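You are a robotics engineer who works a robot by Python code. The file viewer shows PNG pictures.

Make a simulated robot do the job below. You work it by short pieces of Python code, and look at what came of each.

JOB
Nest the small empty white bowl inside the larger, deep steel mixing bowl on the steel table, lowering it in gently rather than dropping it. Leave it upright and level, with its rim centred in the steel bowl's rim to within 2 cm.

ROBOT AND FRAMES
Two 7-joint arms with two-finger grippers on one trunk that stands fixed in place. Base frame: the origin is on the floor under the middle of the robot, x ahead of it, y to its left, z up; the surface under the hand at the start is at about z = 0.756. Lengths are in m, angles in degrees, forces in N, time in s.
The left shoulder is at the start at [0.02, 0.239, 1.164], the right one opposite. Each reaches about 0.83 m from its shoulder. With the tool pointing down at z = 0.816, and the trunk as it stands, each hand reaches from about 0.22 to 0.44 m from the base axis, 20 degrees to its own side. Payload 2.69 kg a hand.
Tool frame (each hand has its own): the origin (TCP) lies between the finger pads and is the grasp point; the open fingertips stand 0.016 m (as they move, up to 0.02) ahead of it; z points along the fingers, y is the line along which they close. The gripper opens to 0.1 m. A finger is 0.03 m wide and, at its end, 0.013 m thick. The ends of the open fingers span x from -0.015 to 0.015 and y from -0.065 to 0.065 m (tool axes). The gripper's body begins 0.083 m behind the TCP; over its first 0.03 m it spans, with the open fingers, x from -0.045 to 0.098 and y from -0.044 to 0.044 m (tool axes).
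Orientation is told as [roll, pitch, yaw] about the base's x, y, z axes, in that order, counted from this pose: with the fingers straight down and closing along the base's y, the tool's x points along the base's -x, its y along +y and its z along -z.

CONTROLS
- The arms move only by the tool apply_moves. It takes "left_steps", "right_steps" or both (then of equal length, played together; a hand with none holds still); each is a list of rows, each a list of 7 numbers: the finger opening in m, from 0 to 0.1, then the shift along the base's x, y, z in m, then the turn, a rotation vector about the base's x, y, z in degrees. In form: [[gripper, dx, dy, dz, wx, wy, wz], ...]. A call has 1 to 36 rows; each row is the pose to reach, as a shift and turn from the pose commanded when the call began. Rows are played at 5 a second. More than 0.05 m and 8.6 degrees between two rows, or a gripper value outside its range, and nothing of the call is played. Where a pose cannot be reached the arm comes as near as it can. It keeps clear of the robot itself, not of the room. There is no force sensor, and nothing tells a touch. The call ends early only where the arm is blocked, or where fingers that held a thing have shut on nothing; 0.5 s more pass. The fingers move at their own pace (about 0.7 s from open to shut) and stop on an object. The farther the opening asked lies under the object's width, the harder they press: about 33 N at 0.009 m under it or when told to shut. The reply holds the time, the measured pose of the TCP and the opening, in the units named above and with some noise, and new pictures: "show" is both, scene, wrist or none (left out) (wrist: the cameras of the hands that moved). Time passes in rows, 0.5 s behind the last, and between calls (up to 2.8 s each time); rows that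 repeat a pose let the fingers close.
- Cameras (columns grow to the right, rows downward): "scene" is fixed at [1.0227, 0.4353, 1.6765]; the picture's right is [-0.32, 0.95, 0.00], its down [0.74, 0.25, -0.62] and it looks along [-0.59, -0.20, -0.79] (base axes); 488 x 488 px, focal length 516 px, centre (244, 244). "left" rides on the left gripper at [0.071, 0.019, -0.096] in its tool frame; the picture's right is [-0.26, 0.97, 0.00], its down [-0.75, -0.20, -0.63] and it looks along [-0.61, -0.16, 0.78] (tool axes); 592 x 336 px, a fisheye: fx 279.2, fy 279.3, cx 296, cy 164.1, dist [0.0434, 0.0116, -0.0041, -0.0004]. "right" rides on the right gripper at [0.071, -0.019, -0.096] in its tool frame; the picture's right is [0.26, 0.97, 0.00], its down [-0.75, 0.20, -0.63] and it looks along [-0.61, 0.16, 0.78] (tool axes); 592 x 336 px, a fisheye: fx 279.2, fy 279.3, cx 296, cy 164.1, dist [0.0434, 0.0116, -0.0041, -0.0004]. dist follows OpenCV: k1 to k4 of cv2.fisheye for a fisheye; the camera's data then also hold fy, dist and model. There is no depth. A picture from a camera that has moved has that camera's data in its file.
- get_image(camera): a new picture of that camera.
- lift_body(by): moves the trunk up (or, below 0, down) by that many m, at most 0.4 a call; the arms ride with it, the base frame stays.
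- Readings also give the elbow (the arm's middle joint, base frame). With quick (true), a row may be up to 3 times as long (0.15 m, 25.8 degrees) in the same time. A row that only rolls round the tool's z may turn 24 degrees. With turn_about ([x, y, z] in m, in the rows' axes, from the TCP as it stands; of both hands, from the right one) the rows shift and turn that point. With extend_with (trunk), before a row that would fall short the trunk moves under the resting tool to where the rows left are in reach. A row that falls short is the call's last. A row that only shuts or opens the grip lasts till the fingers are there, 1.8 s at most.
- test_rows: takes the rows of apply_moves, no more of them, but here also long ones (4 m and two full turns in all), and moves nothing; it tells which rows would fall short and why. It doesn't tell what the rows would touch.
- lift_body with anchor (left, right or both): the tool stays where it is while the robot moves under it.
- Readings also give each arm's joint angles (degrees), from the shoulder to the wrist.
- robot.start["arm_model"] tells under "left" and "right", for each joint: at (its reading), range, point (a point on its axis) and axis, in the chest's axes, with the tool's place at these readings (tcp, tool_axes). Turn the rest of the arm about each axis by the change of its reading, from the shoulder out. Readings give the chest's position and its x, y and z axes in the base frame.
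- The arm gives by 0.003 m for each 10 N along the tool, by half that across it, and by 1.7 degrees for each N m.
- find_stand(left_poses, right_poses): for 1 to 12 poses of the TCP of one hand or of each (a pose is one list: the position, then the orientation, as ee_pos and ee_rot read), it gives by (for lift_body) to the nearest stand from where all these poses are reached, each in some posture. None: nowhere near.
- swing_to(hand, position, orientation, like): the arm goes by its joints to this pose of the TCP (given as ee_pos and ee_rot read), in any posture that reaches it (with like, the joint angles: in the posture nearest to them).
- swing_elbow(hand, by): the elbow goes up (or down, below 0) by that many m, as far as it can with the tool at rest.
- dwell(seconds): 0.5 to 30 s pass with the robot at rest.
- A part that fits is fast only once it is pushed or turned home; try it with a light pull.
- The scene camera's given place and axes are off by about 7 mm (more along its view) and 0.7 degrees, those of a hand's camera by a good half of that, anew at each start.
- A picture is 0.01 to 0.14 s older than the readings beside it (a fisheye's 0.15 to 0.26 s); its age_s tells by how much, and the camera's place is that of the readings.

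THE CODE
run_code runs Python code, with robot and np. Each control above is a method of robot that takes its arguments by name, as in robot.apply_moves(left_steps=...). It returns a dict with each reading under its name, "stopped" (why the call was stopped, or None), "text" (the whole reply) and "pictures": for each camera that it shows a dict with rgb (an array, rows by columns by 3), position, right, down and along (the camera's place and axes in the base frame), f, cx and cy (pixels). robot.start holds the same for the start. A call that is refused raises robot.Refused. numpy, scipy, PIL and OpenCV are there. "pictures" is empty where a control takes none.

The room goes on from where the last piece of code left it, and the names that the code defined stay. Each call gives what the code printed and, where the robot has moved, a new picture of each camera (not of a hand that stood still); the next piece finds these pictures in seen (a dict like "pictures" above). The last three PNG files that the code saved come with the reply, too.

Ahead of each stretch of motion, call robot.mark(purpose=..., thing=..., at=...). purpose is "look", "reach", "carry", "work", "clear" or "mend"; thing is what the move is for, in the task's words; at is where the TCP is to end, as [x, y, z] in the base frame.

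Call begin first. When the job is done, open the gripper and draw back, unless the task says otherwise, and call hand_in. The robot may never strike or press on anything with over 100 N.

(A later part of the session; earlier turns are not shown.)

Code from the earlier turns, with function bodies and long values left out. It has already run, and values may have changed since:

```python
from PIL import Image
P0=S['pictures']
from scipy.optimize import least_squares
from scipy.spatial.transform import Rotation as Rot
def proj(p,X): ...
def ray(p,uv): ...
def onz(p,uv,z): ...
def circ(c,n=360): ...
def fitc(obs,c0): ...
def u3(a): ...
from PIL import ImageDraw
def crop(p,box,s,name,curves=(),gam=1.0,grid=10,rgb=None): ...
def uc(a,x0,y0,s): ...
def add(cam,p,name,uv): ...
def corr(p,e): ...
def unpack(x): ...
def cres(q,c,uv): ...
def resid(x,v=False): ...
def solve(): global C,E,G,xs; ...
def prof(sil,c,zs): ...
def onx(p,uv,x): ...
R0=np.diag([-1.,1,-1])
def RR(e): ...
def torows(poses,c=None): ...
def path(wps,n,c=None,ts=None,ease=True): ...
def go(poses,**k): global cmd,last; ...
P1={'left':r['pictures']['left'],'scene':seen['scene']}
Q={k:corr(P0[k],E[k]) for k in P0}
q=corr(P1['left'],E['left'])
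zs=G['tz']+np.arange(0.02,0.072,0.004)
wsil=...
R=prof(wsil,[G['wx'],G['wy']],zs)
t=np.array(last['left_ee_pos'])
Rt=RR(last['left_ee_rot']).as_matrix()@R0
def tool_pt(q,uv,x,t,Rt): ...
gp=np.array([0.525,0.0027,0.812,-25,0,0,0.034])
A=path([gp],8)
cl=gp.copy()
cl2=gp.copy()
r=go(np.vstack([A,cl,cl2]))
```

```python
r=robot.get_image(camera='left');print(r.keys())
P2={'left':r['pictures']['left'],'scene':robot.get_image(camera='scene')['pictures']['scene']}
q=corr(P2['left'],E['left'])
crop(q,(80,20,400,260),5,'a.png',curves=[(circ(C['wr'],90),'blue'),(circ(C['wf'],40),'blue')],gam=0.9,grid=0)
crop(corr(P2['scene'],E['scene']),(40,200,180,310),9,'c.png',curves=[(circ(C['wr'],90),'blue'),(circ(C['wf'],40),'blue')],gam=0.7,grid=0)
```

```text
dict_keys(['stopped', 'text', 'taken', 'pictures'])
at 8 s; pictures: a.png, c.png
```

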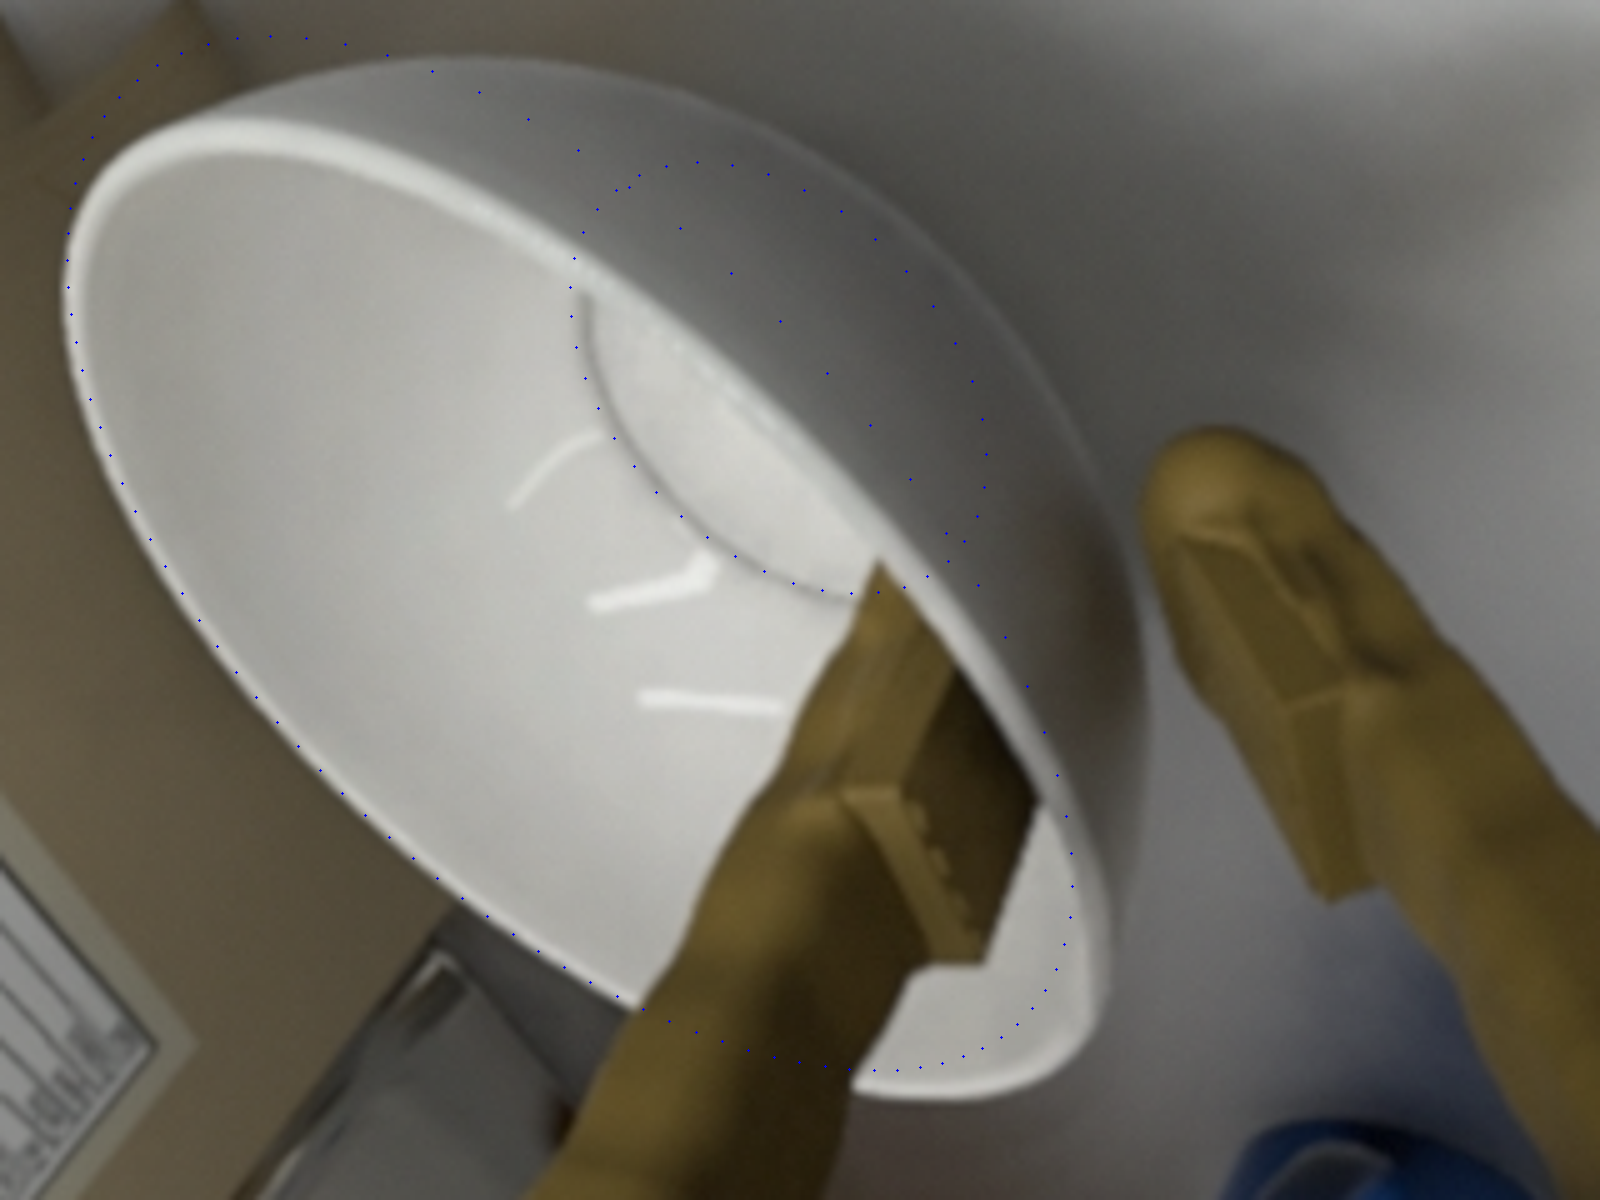

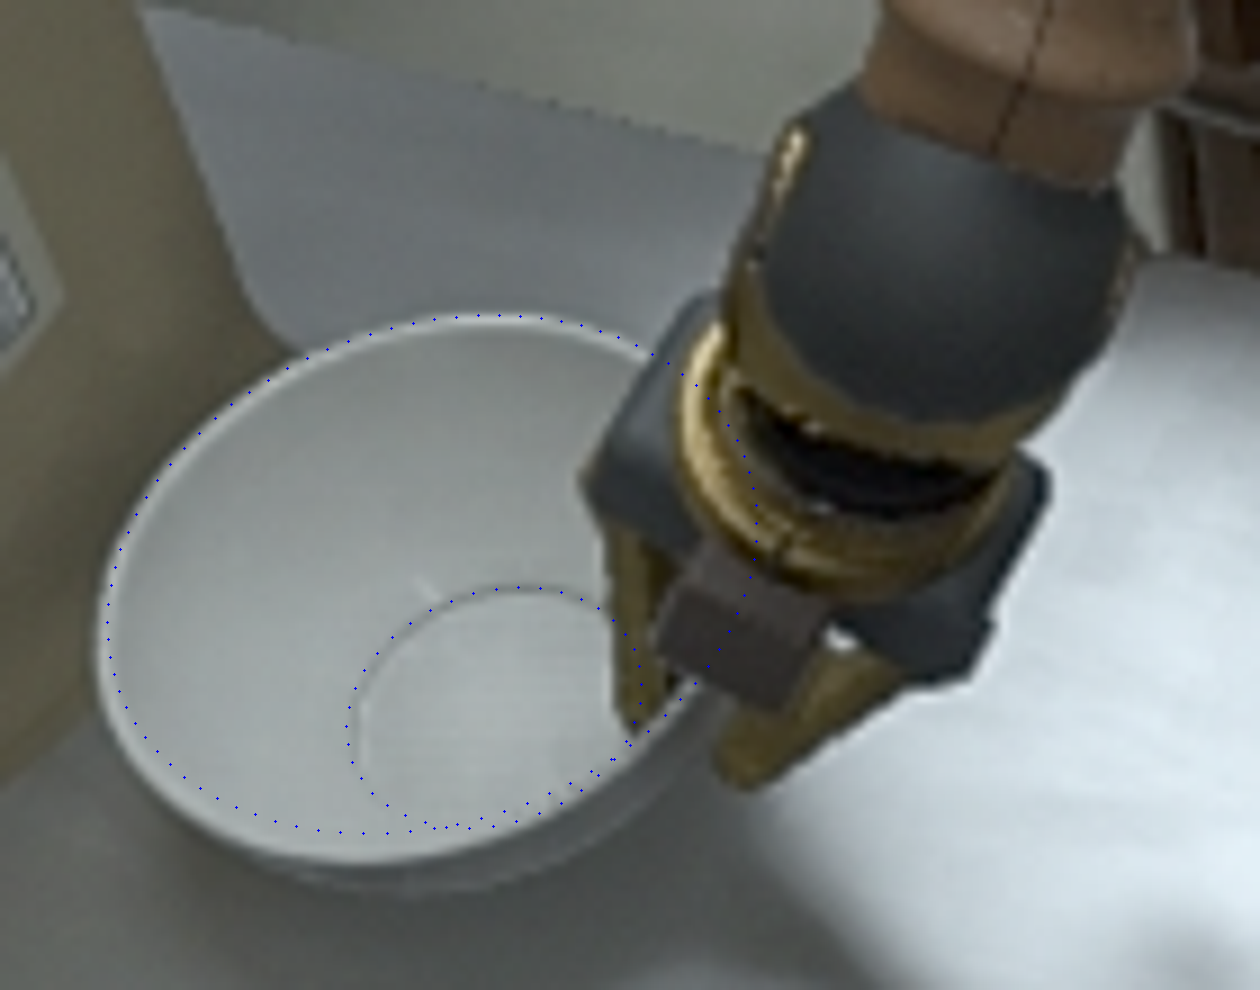

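```python
WR=G['wr'];WD=G['wz']-G['wfz'];WFR=G['wfr'];WH=G['wz']-G['tz']
def nrm(b): return Rot.from_euler('xy',b[3:5],degrees=True).as_matrix()
def circ3(b,r,dz,n=90):
    t=np.linspace(0,2*np.pi,n,endpoint=False)
    return b[:3]+np.c_[r*np.cos(t),r*np.sin(t),np.full(n,dz)]@nrm(b).T
def cres3(q,b,r,dz,uv):
    N=nrm(b)[:,2];c=b[:3]+dz*N
    def f(uv):
        d=ray(q,uv);X=q['position']+d*(((c-q['position'])@N)/(d@N))[:,None]
        return np.linalg.norm(X-c,axis=1)-r
    return f(uv)/np.hypot(f(uv+[.5,0])-f(uv-[.5,0]),f(uv+[0,.5])-f(uv-[0,.5]))
def fitb(obs,b0):
    f=lambda b:np.concatenate([cres3(q,b,*((WR,0) if k=='r' else (WFR,-WD)),uv) for q,k,uv in obs])
    r=least_squares(f,np.array(b0,float),x_scale=[.01,.01,.01,5,5]);print(r.x.round(4),'rms',np.sqrt(np.mean(r.fun**2)).round(2));return r.x
qs=corr(P2['scene'],E['scene'])
oL=[(q,'r',uc([(72,300),(88,205),(140,152),(230,135),(350,155),(470,205),(600,285),(750,410),(880,535),(990,680),(1065,820),(1098,950),(1085,1040),(1020,1083),(900,1090),(620,1000),(450,895),(290,745),(160,565),(92,410)],80,20,5)),
    (q,'f',uc([(587,310),(600,390),(650,475),(760,570),(840,598)],80,20,5))]
oS=[(qs,'r',uc([(105,630),(135,520),(215,420),(340,347),(490,317),(620,342),(680,705),(600,778),(490,835),(360,857),(240,835),(150,770)],40,200,9)),
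    (qs,'f',uc([(358,740),(375,670),(430,612),(520,588),(590,603),(385,810)],40,200,9))]
b0=[.525,-.07,.82,0,0]
bL=fitb(oL,b0);bS=fitb(oS,b0);b=fitb(oL+oS,b0)
print('foot low',circ3(b,.035,-WH)[:,2].min(),G['tz'])
```

```text
[ 0.5315 -0.0681  0.8228  1.5272  3.4715] rms 0.83
[ 0.5315 -0.0676  0.8252  1.3886  3.095 ] rms 0.21
[ 0.5314 -0.0681  0.8229  1.5229  3.4629] rms 0.71
foot low 0.7528811408019103 0.7523378151814413
at 8 s; pictures: none, as the robot has not moved
```

```python
robot.mark(purpose='carry',thing='small white bowl',at=[0.468,0.518,0.815])
A=path([[0.525,0.006,0.835,-25,0,0,0],[0.522,0.04,0.885,-25,0,0,0]],8)
r=go(A)
```

```text
clock: 10.3
left_ee_pos: [0.5238, 0.0408, 0.8845]
left_ee_rot: [-24.8, -0.1, -0.1]
left_grip_width: 0.0219
left_joint angles: [119.7, -6.2, 12.6, 82.9, 29.8, -34.5, -13.5]
left_elbow: [0.31, 0.2, 1.299]
right_ee_pos: [0.3652, 0.0266, 1.1737]
right_ee_rot: [-0.2, 0.1, -0.1]
right_grip_width: 0.0999
right_joint angles: [129.5, 9.6, 84.3, 92.5, 127.9, 90.0, -99.0]
right_elbow: [0.2724, -0.2606, 1.3658]
left joints allow a turn about the tool's z of: [210.0, -90.0]
trunk travel left (down, up): [-0.391, 0.299]
chest position: [0.0218, -0.0007, 1.1642]
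chest axes: [[0.9998, 0.0, -0.0176], [0.0, 1.0, 0.0], [0.0176, 0.0, 0.9998]]
at 10 s; pictures: scene, left
```

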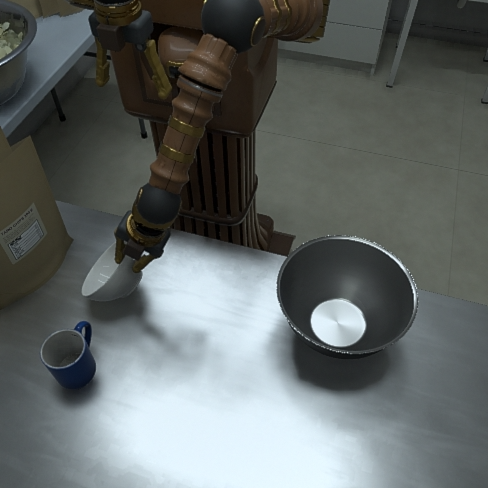

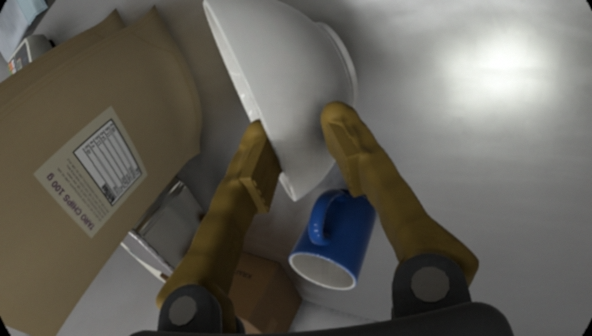

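```python
P3={k:robot.get_image(camera=k)['pictures'][k] for k in ('left','scene','right')}
q=corr(P3['left'],E['left']);qs=corr(P3['scene'],E['scene']);qr=corr(P3['right'],E['right'])
crop(q,(180,0,420,240),6,'a.png',gam=0.9,grid=0)
crop(qs,(60,200,190,320),10,'c.png',gam=0.7,grid=0)
crop(qr,(170,0,400,200),6,'b.png',gam=0.9,grid=0)
```

```text
at 10 s; pictures: a.png, c.png, b.png
```

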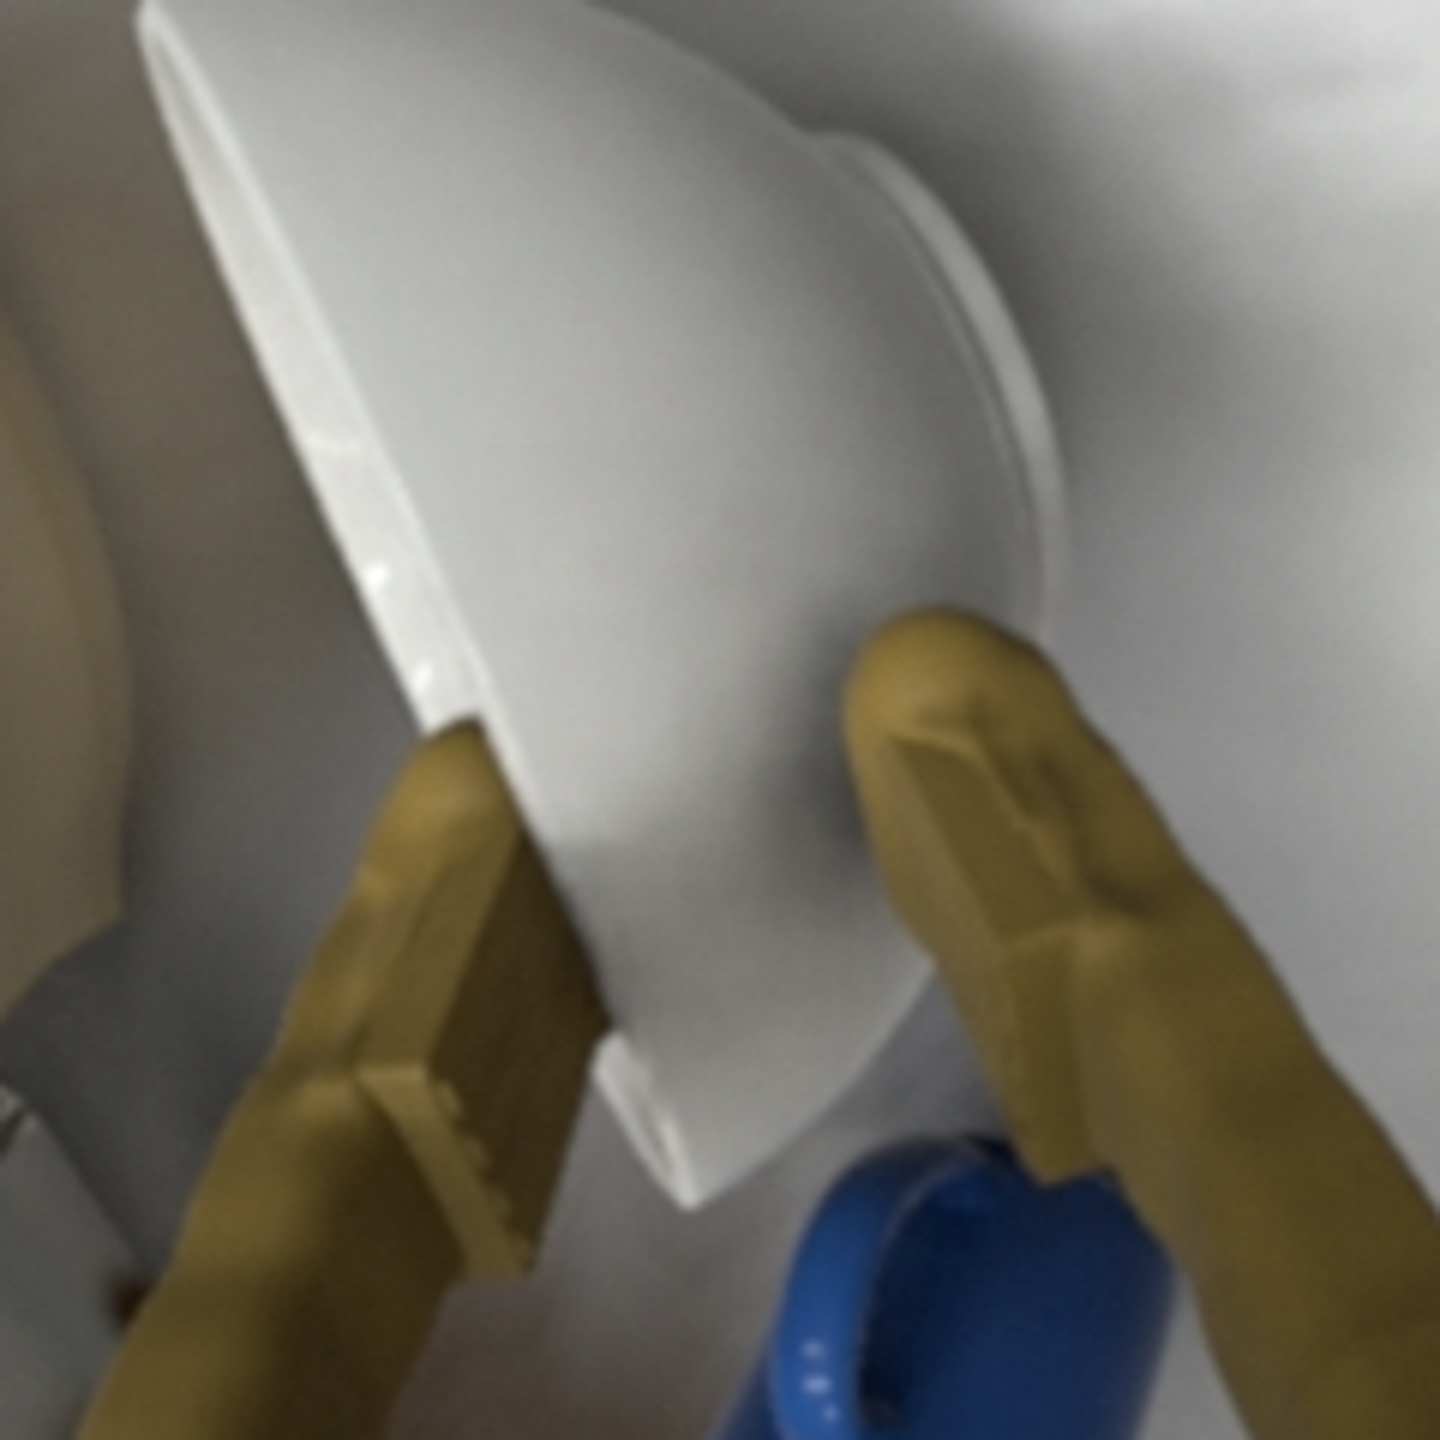

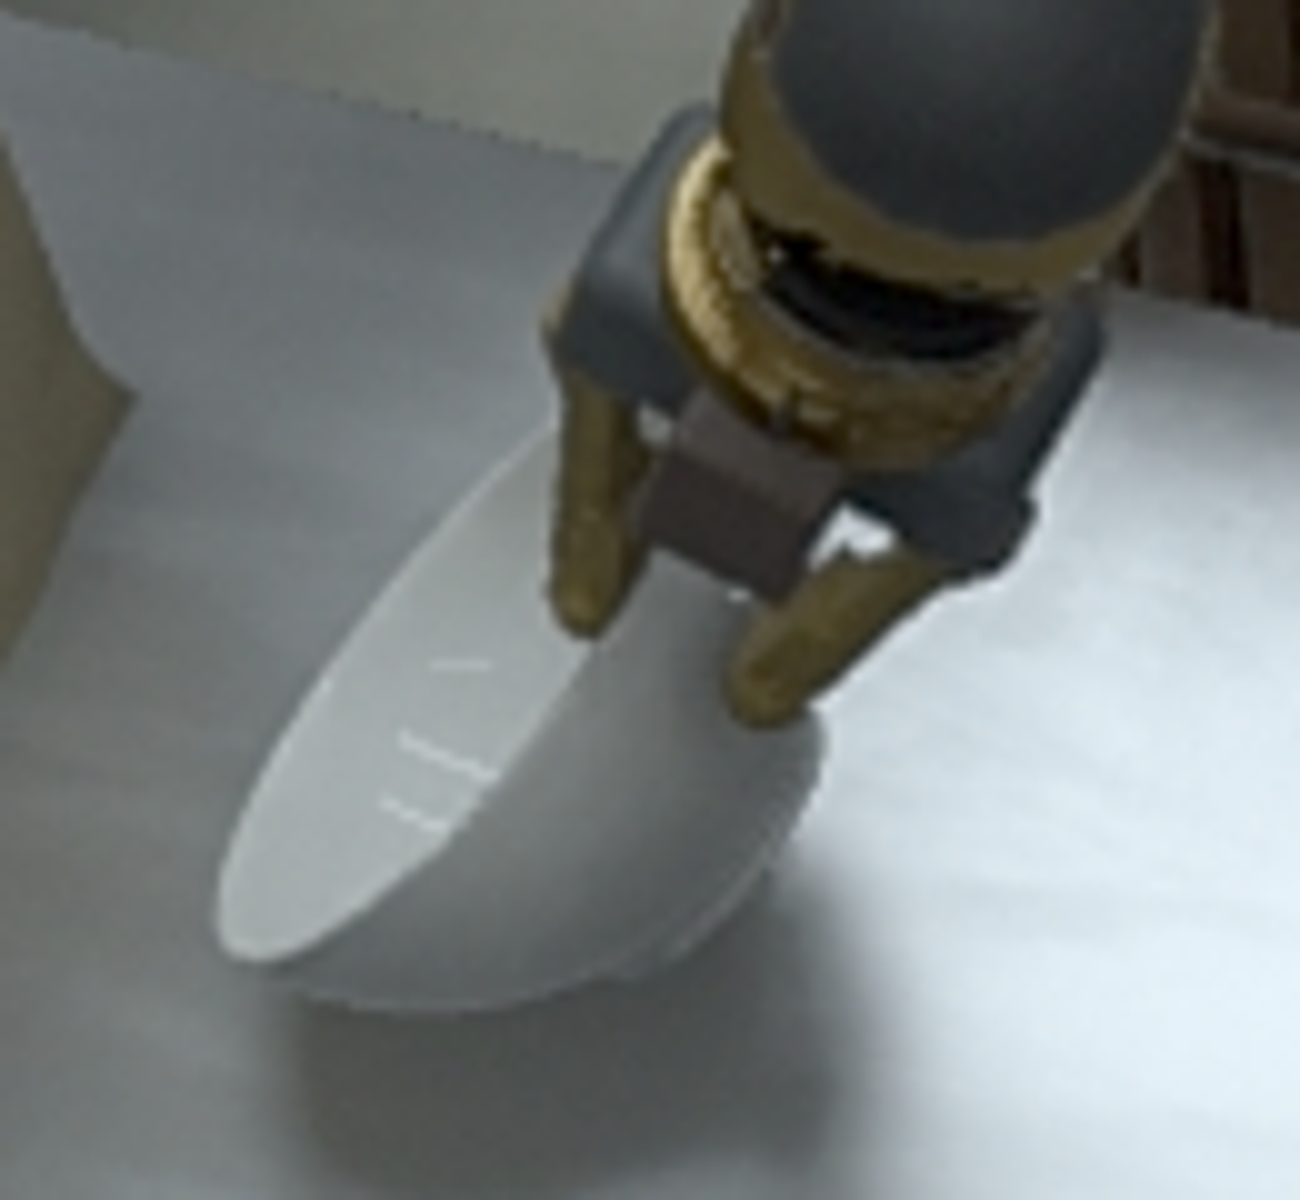

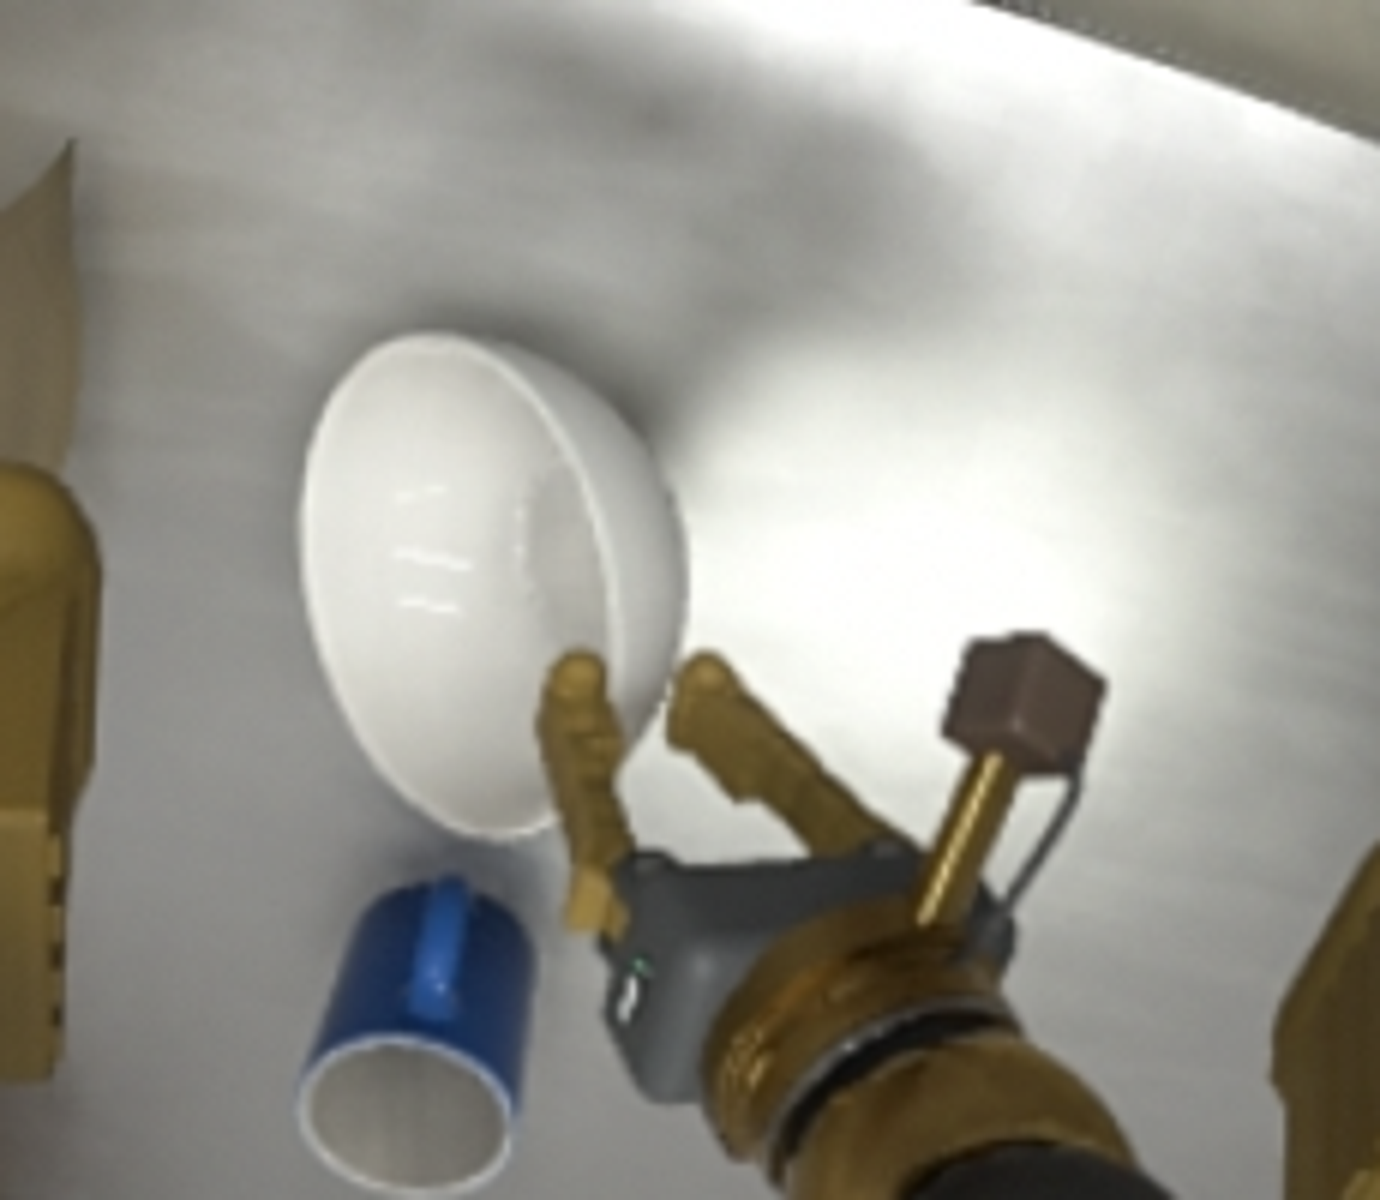

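```python
def dres(q,b,r,dz,uv):
    c=proj(q,circ3(b,r,dz,720));d=uv[:,None]-c[None];i=(d**2).sum(2).argmin(1)
    tg=c[(i+1)%720]-c[i-1];tg/=np.linalg.norm(tg,axis=1)[:,None];e=uv-c[i]
    return e[:,0]*tg[:,1]-e[:,1]*tg[:,0]
def fitb(obs,b0):
    f=lambda b:np.concatenate([dres(q,b,*{'r':(WR,0),'f':(WFR,-WD),'b':(.0355,-WH)}[k],uv) for q,k,uv in obs])
    r=least_squares(f,np.array(b0,float),x_scale=[.01,.01,.01,5,5],diff_step=1e-4);print(r.x.round(4),'rms',np.sqrt(np.mean(r.fun**2)).round(2));return r.x
np.set_printoptions(suppress=True)
oL=[(q,'r',uc([(148,25),(180,150),(260,360),(350,570),(410,700),(200,60),(300,270),(400,490),(480,690),(540,830),(660,1110),(690,1195),(620,1110)],180,0,6))]
oS=[(qs,'r',uc([(540,440),(420,560),(300,710),(235,840),(225,920),(260,957),(340,920),(440,840),(530,735),(585,655)],60,200,10))]
oR=[(qr,'r',uc([(305,530),(320,420),(365,358),(430,337),(500,362),(560,440),(600,540),(617,640),(530,832),(480,833),(400,780),(335,670)],170,0,6))]
b=fitb(oL+oS+oR,[.53,-.02,.83,50,0]);fitb(oS+oR,b)
PROF=np.array([(0,0),(.0355,0),(.0355,.005),(.044,.010),(.0545,.02),(.0598,.028),(.0649,.036),(.069,.044),(.0712,.052),(.0732,.06),(.0755,WH)])
def lowest(b): return [round(float(circ3(b,r,z-WH)[:,2].min()-G['tz']),4) for r,z in PROF[1:]]
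print(lowest(b))
t=np.array(last['left_ee_pos']);Rt=RR(last['left_ee_rot']).as_matrix()@R0
X=(circ3(b,WR,0,360)-t)@Rt
for x in (-.015,0,.015):
    m=X[X[:,2]<0.05];print('rim in tool',m[np.abs(m[:,0]-x).argmin()].round(4))
bg=np.array([0.5314,-0.0681,0.8229,1.5229,3.4629]);tg=np.array([0.5249,0.0046,0.8123])
X=(circ3(bg,WR,0,360)-tg)@Rt
for x in (-.015,0,.015):
    m=X[X[:,1]>-0.05];print('rim in tool at grasp',m[np.abs(m[:,0]-x).argmin()].round(4))
```

```text
[ 0.5282 -0.0237  0.8297 48.7281  4.2237] rms 2.01
[ 0.5273 -0.0236  0.8348 44.409   1.5727] rms 0.51
[0.006, 0.0093, 0.0062, 0.0048, 0.0061, 0.0075, 0.0097, 0.0133, 0.0171, 0.0205]
rim in tool [-0.0149 -0.0144  0.0068]
rim in tool [ 0.0005 -0.015   0.006 ]
rim in tool [ 0.0144 -0.0164  0.008 ]
rim in tool at grasp [-0.0156 -0.0044 -0.0111]
rim in tool at grasp [-0.0002 -0.0046 -0.0121]
rim in tool at grasp [ 0.0149 -0.0077 -0.0117]
at 10 s; pictures: none, as the robot has not moved
```

```python
print(torows(A,gp*np.array([1,1,1,1,1,1,0]))[:3])
r=robot.dwell(seconds=0.5);print(r['text'])
```

```text
[[0.0, 0.0, 0.00015159300594098273, 0.0032931385777901223, 0.0, 0.0, 0.0], [0.0, 0.0, 0.0012217081986708152, 0.012504046860098428, 0.0, 0.0, 0.0], [0.0, -7.119733688609742e-06, 0.003891627553118628, 0.02538653062429519, 0.0, 0.0, 0.0]]
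clock: 10.8
left_ee_pos: [0.5237, 0.0407, 0.8844]
left_ee_rot: [-25.1, -0.1, 0.0]
left_grip_width: 0.0219
left_joint angles: [119.7, -6.1, 12.6, 83.0, 29.8, -34.4, -13.5]
left_elbow: [0.31, 0.2, 1.299]
right_ee_pos: [0.3651, 0.0266, 1.1738]
right_ee_rot: [-0.2, 0.1, -0.1]
right_grip_width: 0.0999
right_joint angles: [129.5, 9.6, 84.3, 92.6, 127.9, 90.0, -98.9]
right_elbow: [0.2724, -0.2606, 1.3658]
trunk travel left (down, up): [-0.391, 0.299]
chest position: [0.0217, -0.0007, 1.1642]
chest axes: [[0.9998, 0.0, -0.0176], [0.0, 1.0, 0.0], [0.0176, 0.0, 0.9998]]
at 11 s; pictures: scene
```

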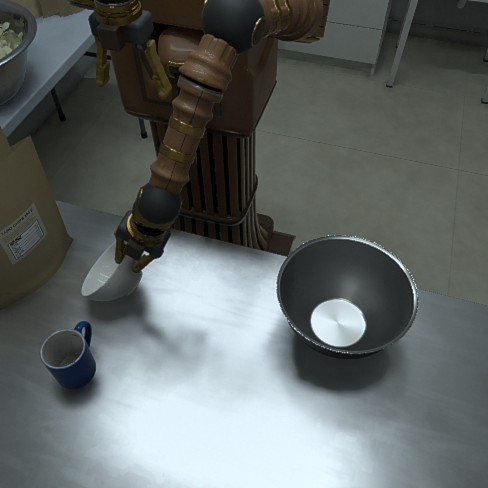

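```python
wps=[]
for a,rad in ((64,0.129),(50,0.126),(39,0.125),(29.2,0.1245)):
    wps.append([0.524,0.0+rad*np.cos(np.radians(a)),0.7523+rad*np.sin(np.radians(a)),-25,0,0,0])
A=path(wps,11);print(A[:,:3].round(4))
robot.mark(purpose='mend',thing='small white bowl',at=[float(a) for a in A[-1,:3]])
r=go(A)
```

```text
[[0.5222 0.0414 0.8835]
 [0.523  0.0454 0.8791]
 [0.5238 0.0519 0.8725]
 [0.524  0.0609 0.8646]
 [0.524  0.0719 0.8563]
 [0.524  0.0827 0.8472]
 [0.524  0.0921 0.8372]
 [0.524  0.0995 0.8278]
 [0.524  0.1047 0.82  ]
 [0.524  0.1077 0.8148]
 [0.524  0.1087 0.813 ]]
clock: 13.4
left_ee_pos: [0.523, 0.1095, 0.8134]
left_ee_rot: [-25.4, -0.1, -0.1]
left_grip_width: 0.0109
left_joint angles: [110.0, 3.2, 11.4, 80.7, 27.0, -31.1, -22.8]
left_elbow: [0.33, 0.251, 1.2447]
right_ee_pos: [0.3649, 0.0266, 1.1738]
right_ee_rot: [-0.2, 0.1, -0.1]
right_grip_width: 0.0999
right_joint angles: [129.5, 9.6, 84.3, 92.6, 127.9, 90.0, -98.9]
right_elbow: [0.2724, -0.2606, 1.3658]
left joints allow a turn about the tool's z of: [200.0, -210.0]
trunk travel left (down, up): [-0.391, 0.299]
chest position: [0.0216, -0.0007, 1.1643]
chest axes: [[0.9998, 0.0, -0.0174], [0.0, 1.0, 0.0], [0.0174, 0.0, 0.9998]]
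at 13 s; pictures: scene, left
```

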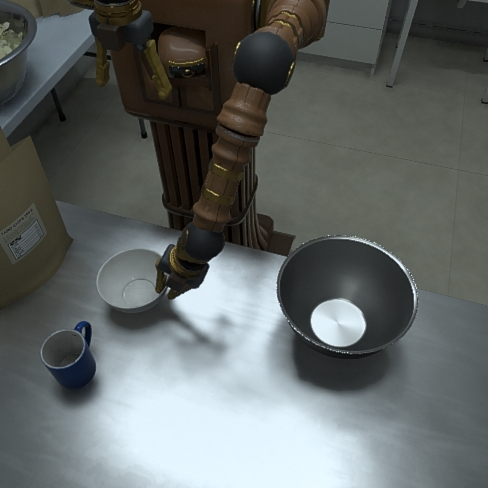

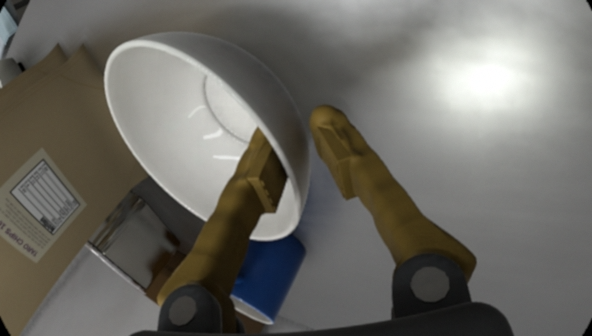

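```python
P4={k:robot.get_image(camera=k)['pictures'][k] for k in ('left','scene','right')}
q=corr(P4['left'],E['left']);qs=corr(P4['scene'],E['scene']);qr=corr(P4['right'],E['right'])
crop(q,(80,20,400,260),5,'a.png',gam=0.9,grid=0)
crop(qr,(220,30,420,200),7,'b.png',gam=1.3,grid=0)
crop(corr(P3['left'],E['left']),(270,180,400,300),8,'c.png',curves=[(circ(C['mr'],40),'red')],gam=0.9,grid=0)
```

```text
at 13 s; pictures: a.png, b.png, c.png
```

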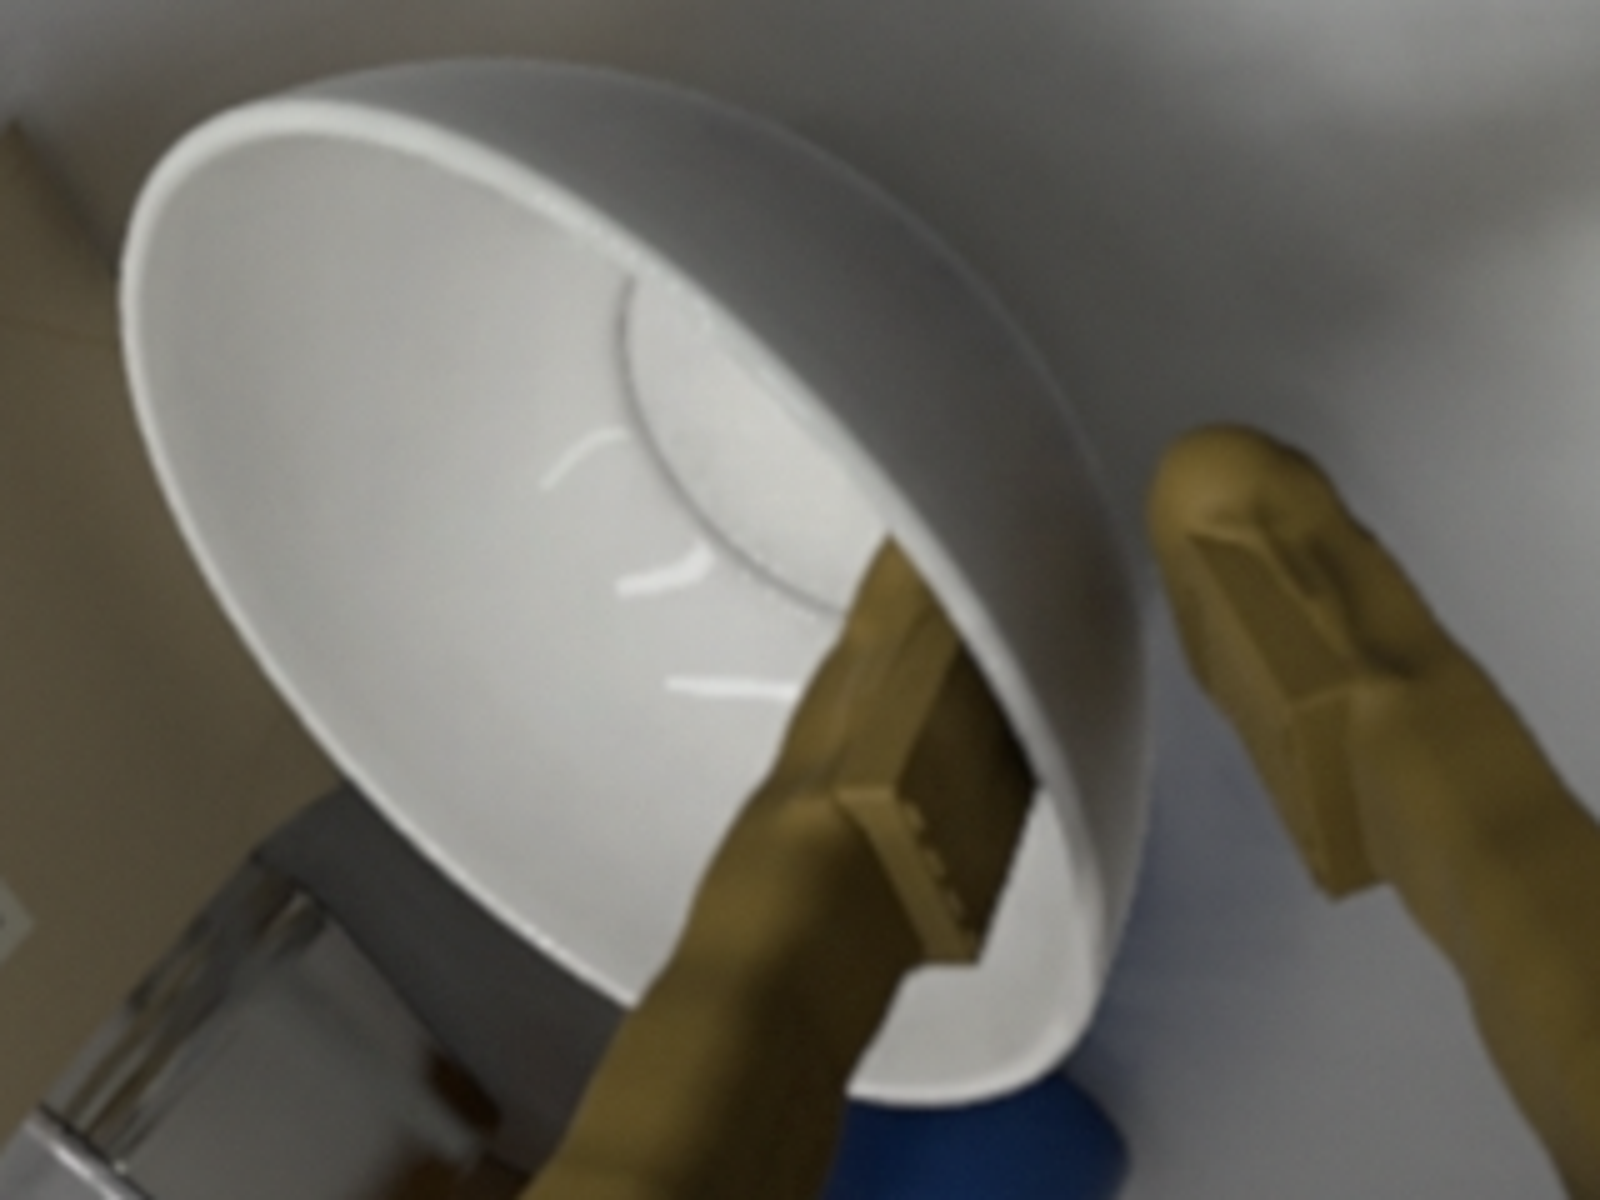

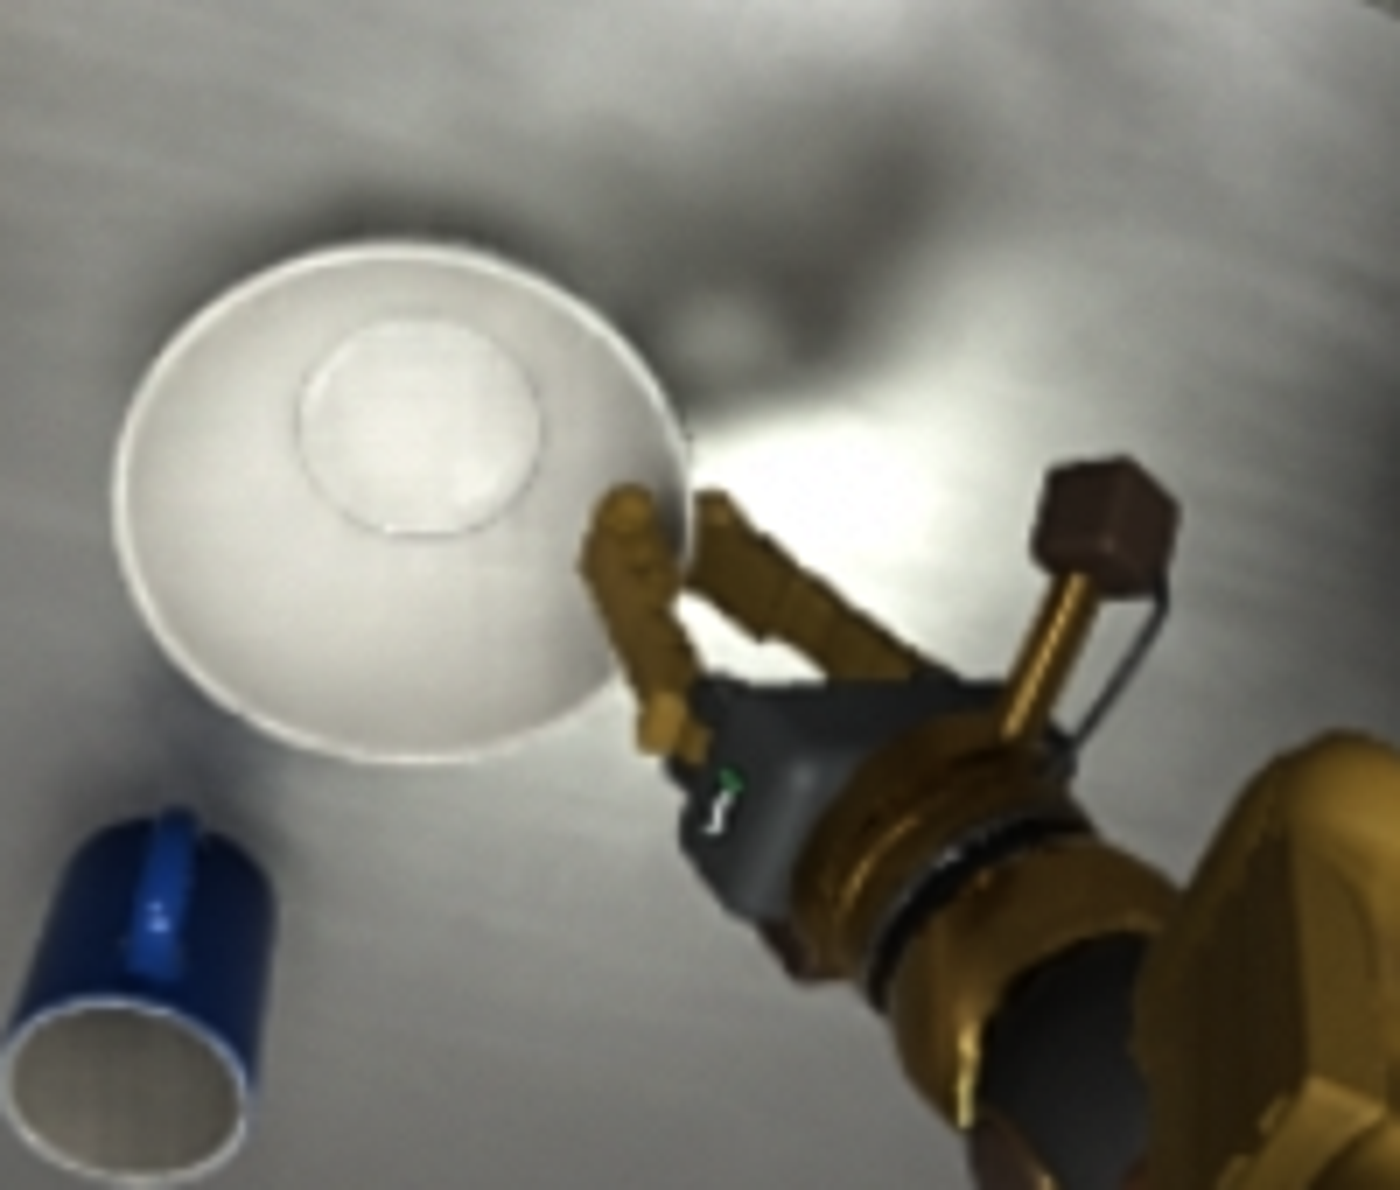

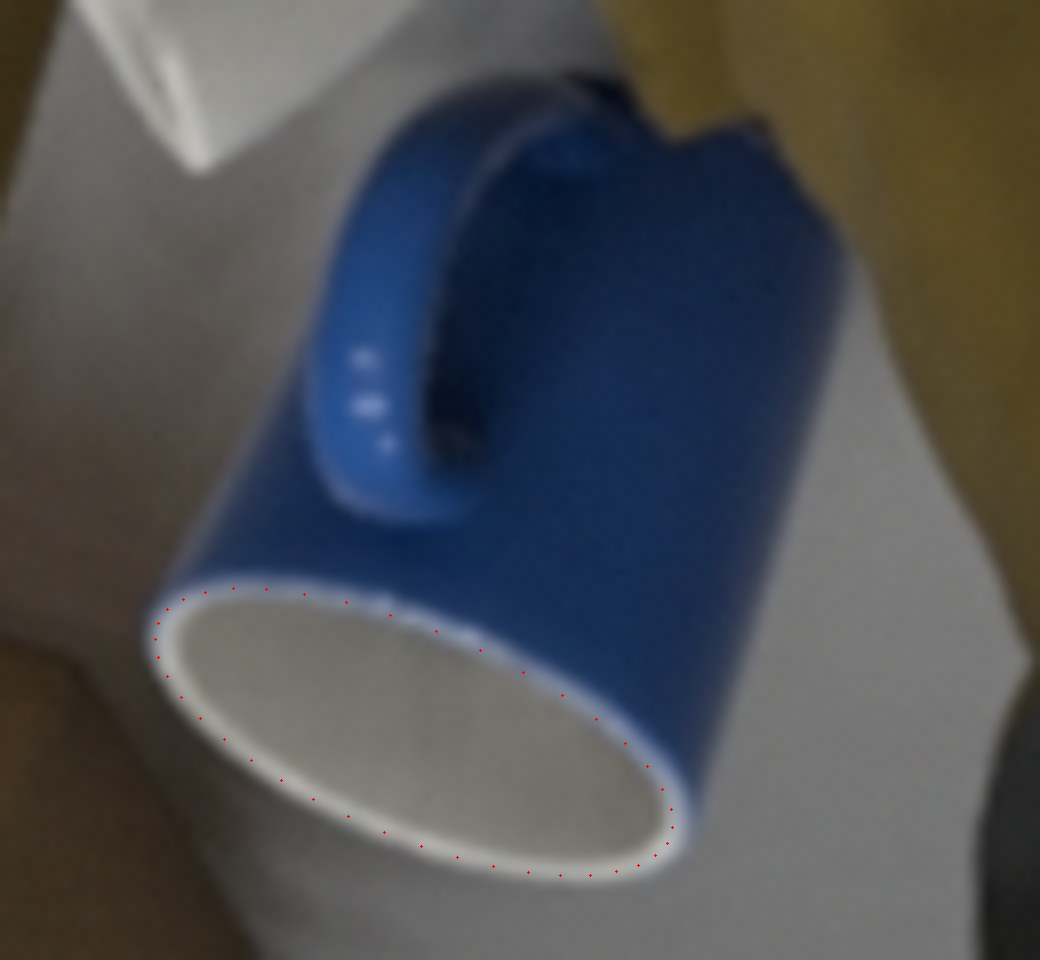

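```python
oL=[(q,'r',uc([(130,295),(148,205),(205,138),(295,115),(400,133),(510,178),(630,255),(770,385),(890,515),(990,665),(1060,810),(1093,940),(1080,1040),(1015,1087),(900,1096),(620,990),(460,870),(320,735),(200,560),(145,410)],80,20,5)),
    (q,'f',uc([(628,290),(622,350),(655,460),(750,565),(835,610)],80,20,5))]
oR=[(qr,'r',uc([(120,490),(155,375),(250,285),(400,246),(530,275),(630,360),(678,460),(560,715),(410,758),(260,722),(160,620)],220,30,7)),
    (qr,'f',uc([(297,425),(330,345),(420,315),(510,352),(542,430),(505,508),(420,537),(335,505)],220,30,7))]
bL=fitb(oL,[.525,.036,.82,0.1,0.1]);bR=fitb(oR,bL);b4=fitb(oL+oR,bL);print(lowest(b4))
def rot2(P,a,c=(0,0)):
    a=np.radians(a);M=np.array([[np.cos(a),-np.sin(a)],[np.sin(a),np.cos(a)]]);return (np.array(P)-c)@M.T+c
piv=np.array([.032,.073]);tipc=np.array([.058,-.010])
arc=[tipc+.0067*np.array([np.cos(t),np.sin(t)]) for t in np.radians(np.arange(195,376,15))]
FO=np.array([(.026,.075),(.034,.0627),(.0405,.0434),(.0465,.022),(.0428,.021)]+arc+[(.0578,.0265),(.047,.057),(.0465,.076),(.04,.085)])
def finger(w):
    L=np.linalg.norm(tipc-piv);a=np.degrees(np.arcsin((0.005+w*0.53-.032)/L)-np.arcsin(.026/L));return rot2(FO,a,piv)
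BODY=np.array([(0,.083),(.024,.083)]+[piv+.0085*np.array([np.cos(t),np.sin(t)]) for t in np.radians(np.arange(180,361,30))]+[(.041,.083),(.044,.085),(.044,.13),(0,.13)])
def hand(y,z,lean,w):
    return [rot2(P*[s,1],-lean)+[y,z] for s in (-1,1) for P in (finger(w),BODY)]
WIN=np.array([(.072,WH),(.0697,.06),(.0677,.052),(.0652,.044),(.0607,.036),(.0555,.028),(.0495,.02),(.035,.0097),(0,.008)])
WP=np.vstack([PROF,WIN]);WP=np.vstack([WP,(WP*[-1,1])[::-1]])
SI=np.array([(0,.002),(.0554,.002),(.066,.009),(.077,.02),(.086,.03),(.094,.04),(.101,.05),(.107,.06),(.1115,.07),(.1155,.08),(.1185,.09),(.121,.1),(.1225,.11),(.1234,.121),(.131,.121)])
SP=np.vstack([(SI*[-1,1])[::-1],SI])
def draw(items,name):
    I=Image.new('RGB',(750*2,600*((len(items)+1)//2)),'white');d=ImageDraw.Draw(I)
    for i,(H,Wb,st) in enumerate(items):
        f=lambda P:[(375+750*(i%2)+2500*a,600*(i//2)+570-2500*b) for a,b in P]
        d.line(f([(-.14,0),(.14,0)]),fill='gray')
        for P in H:d.polygon(f(P),outline='darkorange')
        d.polygon(f(Wb),outline='blue')
        if st:d.line(f(SP),fill='black',width=2)
    I.save(name)
g2=np.array([0.0688,0.045])
def tilted(beta,off):
    pv=np.array([-.0355,0]);sh=np.array([off,.002])
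    return rot2(WP,beta,pv)+sh,rot2(g2,beta,pv)+sh
W1,t1=tilted(16,-.002)
tipm=g2+rot2([0,-.011],-36)
t2=tipm+[-.007,.002]+rot2([0,.011],-11)
draw([(hand(*g2,36,.009),WP,0),(hand(*t1,20,.009),W1,1),(hand(*t2,11,.011),WP+[-.007,.002],1),(hand(.1095-b4[1],.8134-G['tz'],25.4,.0109),WP,0)],'a.png')
```

```text
[0.5319 0.0355 0.8209 2.2536 0.181 ] rms 0.72
[ 0.5343  0.0366  0.814   1.5664 -0.7056] rms 0.28
[0.5318 0.0356 0.821  2.2916 0.2298] rms 0.65
[-0.0006, 0.0044, 0.009, 0.0186, 0.0264, 0.0342, 0.042, 0.0499, 0.0578, 0.0656]
at 13 s; pictures: a.png
```

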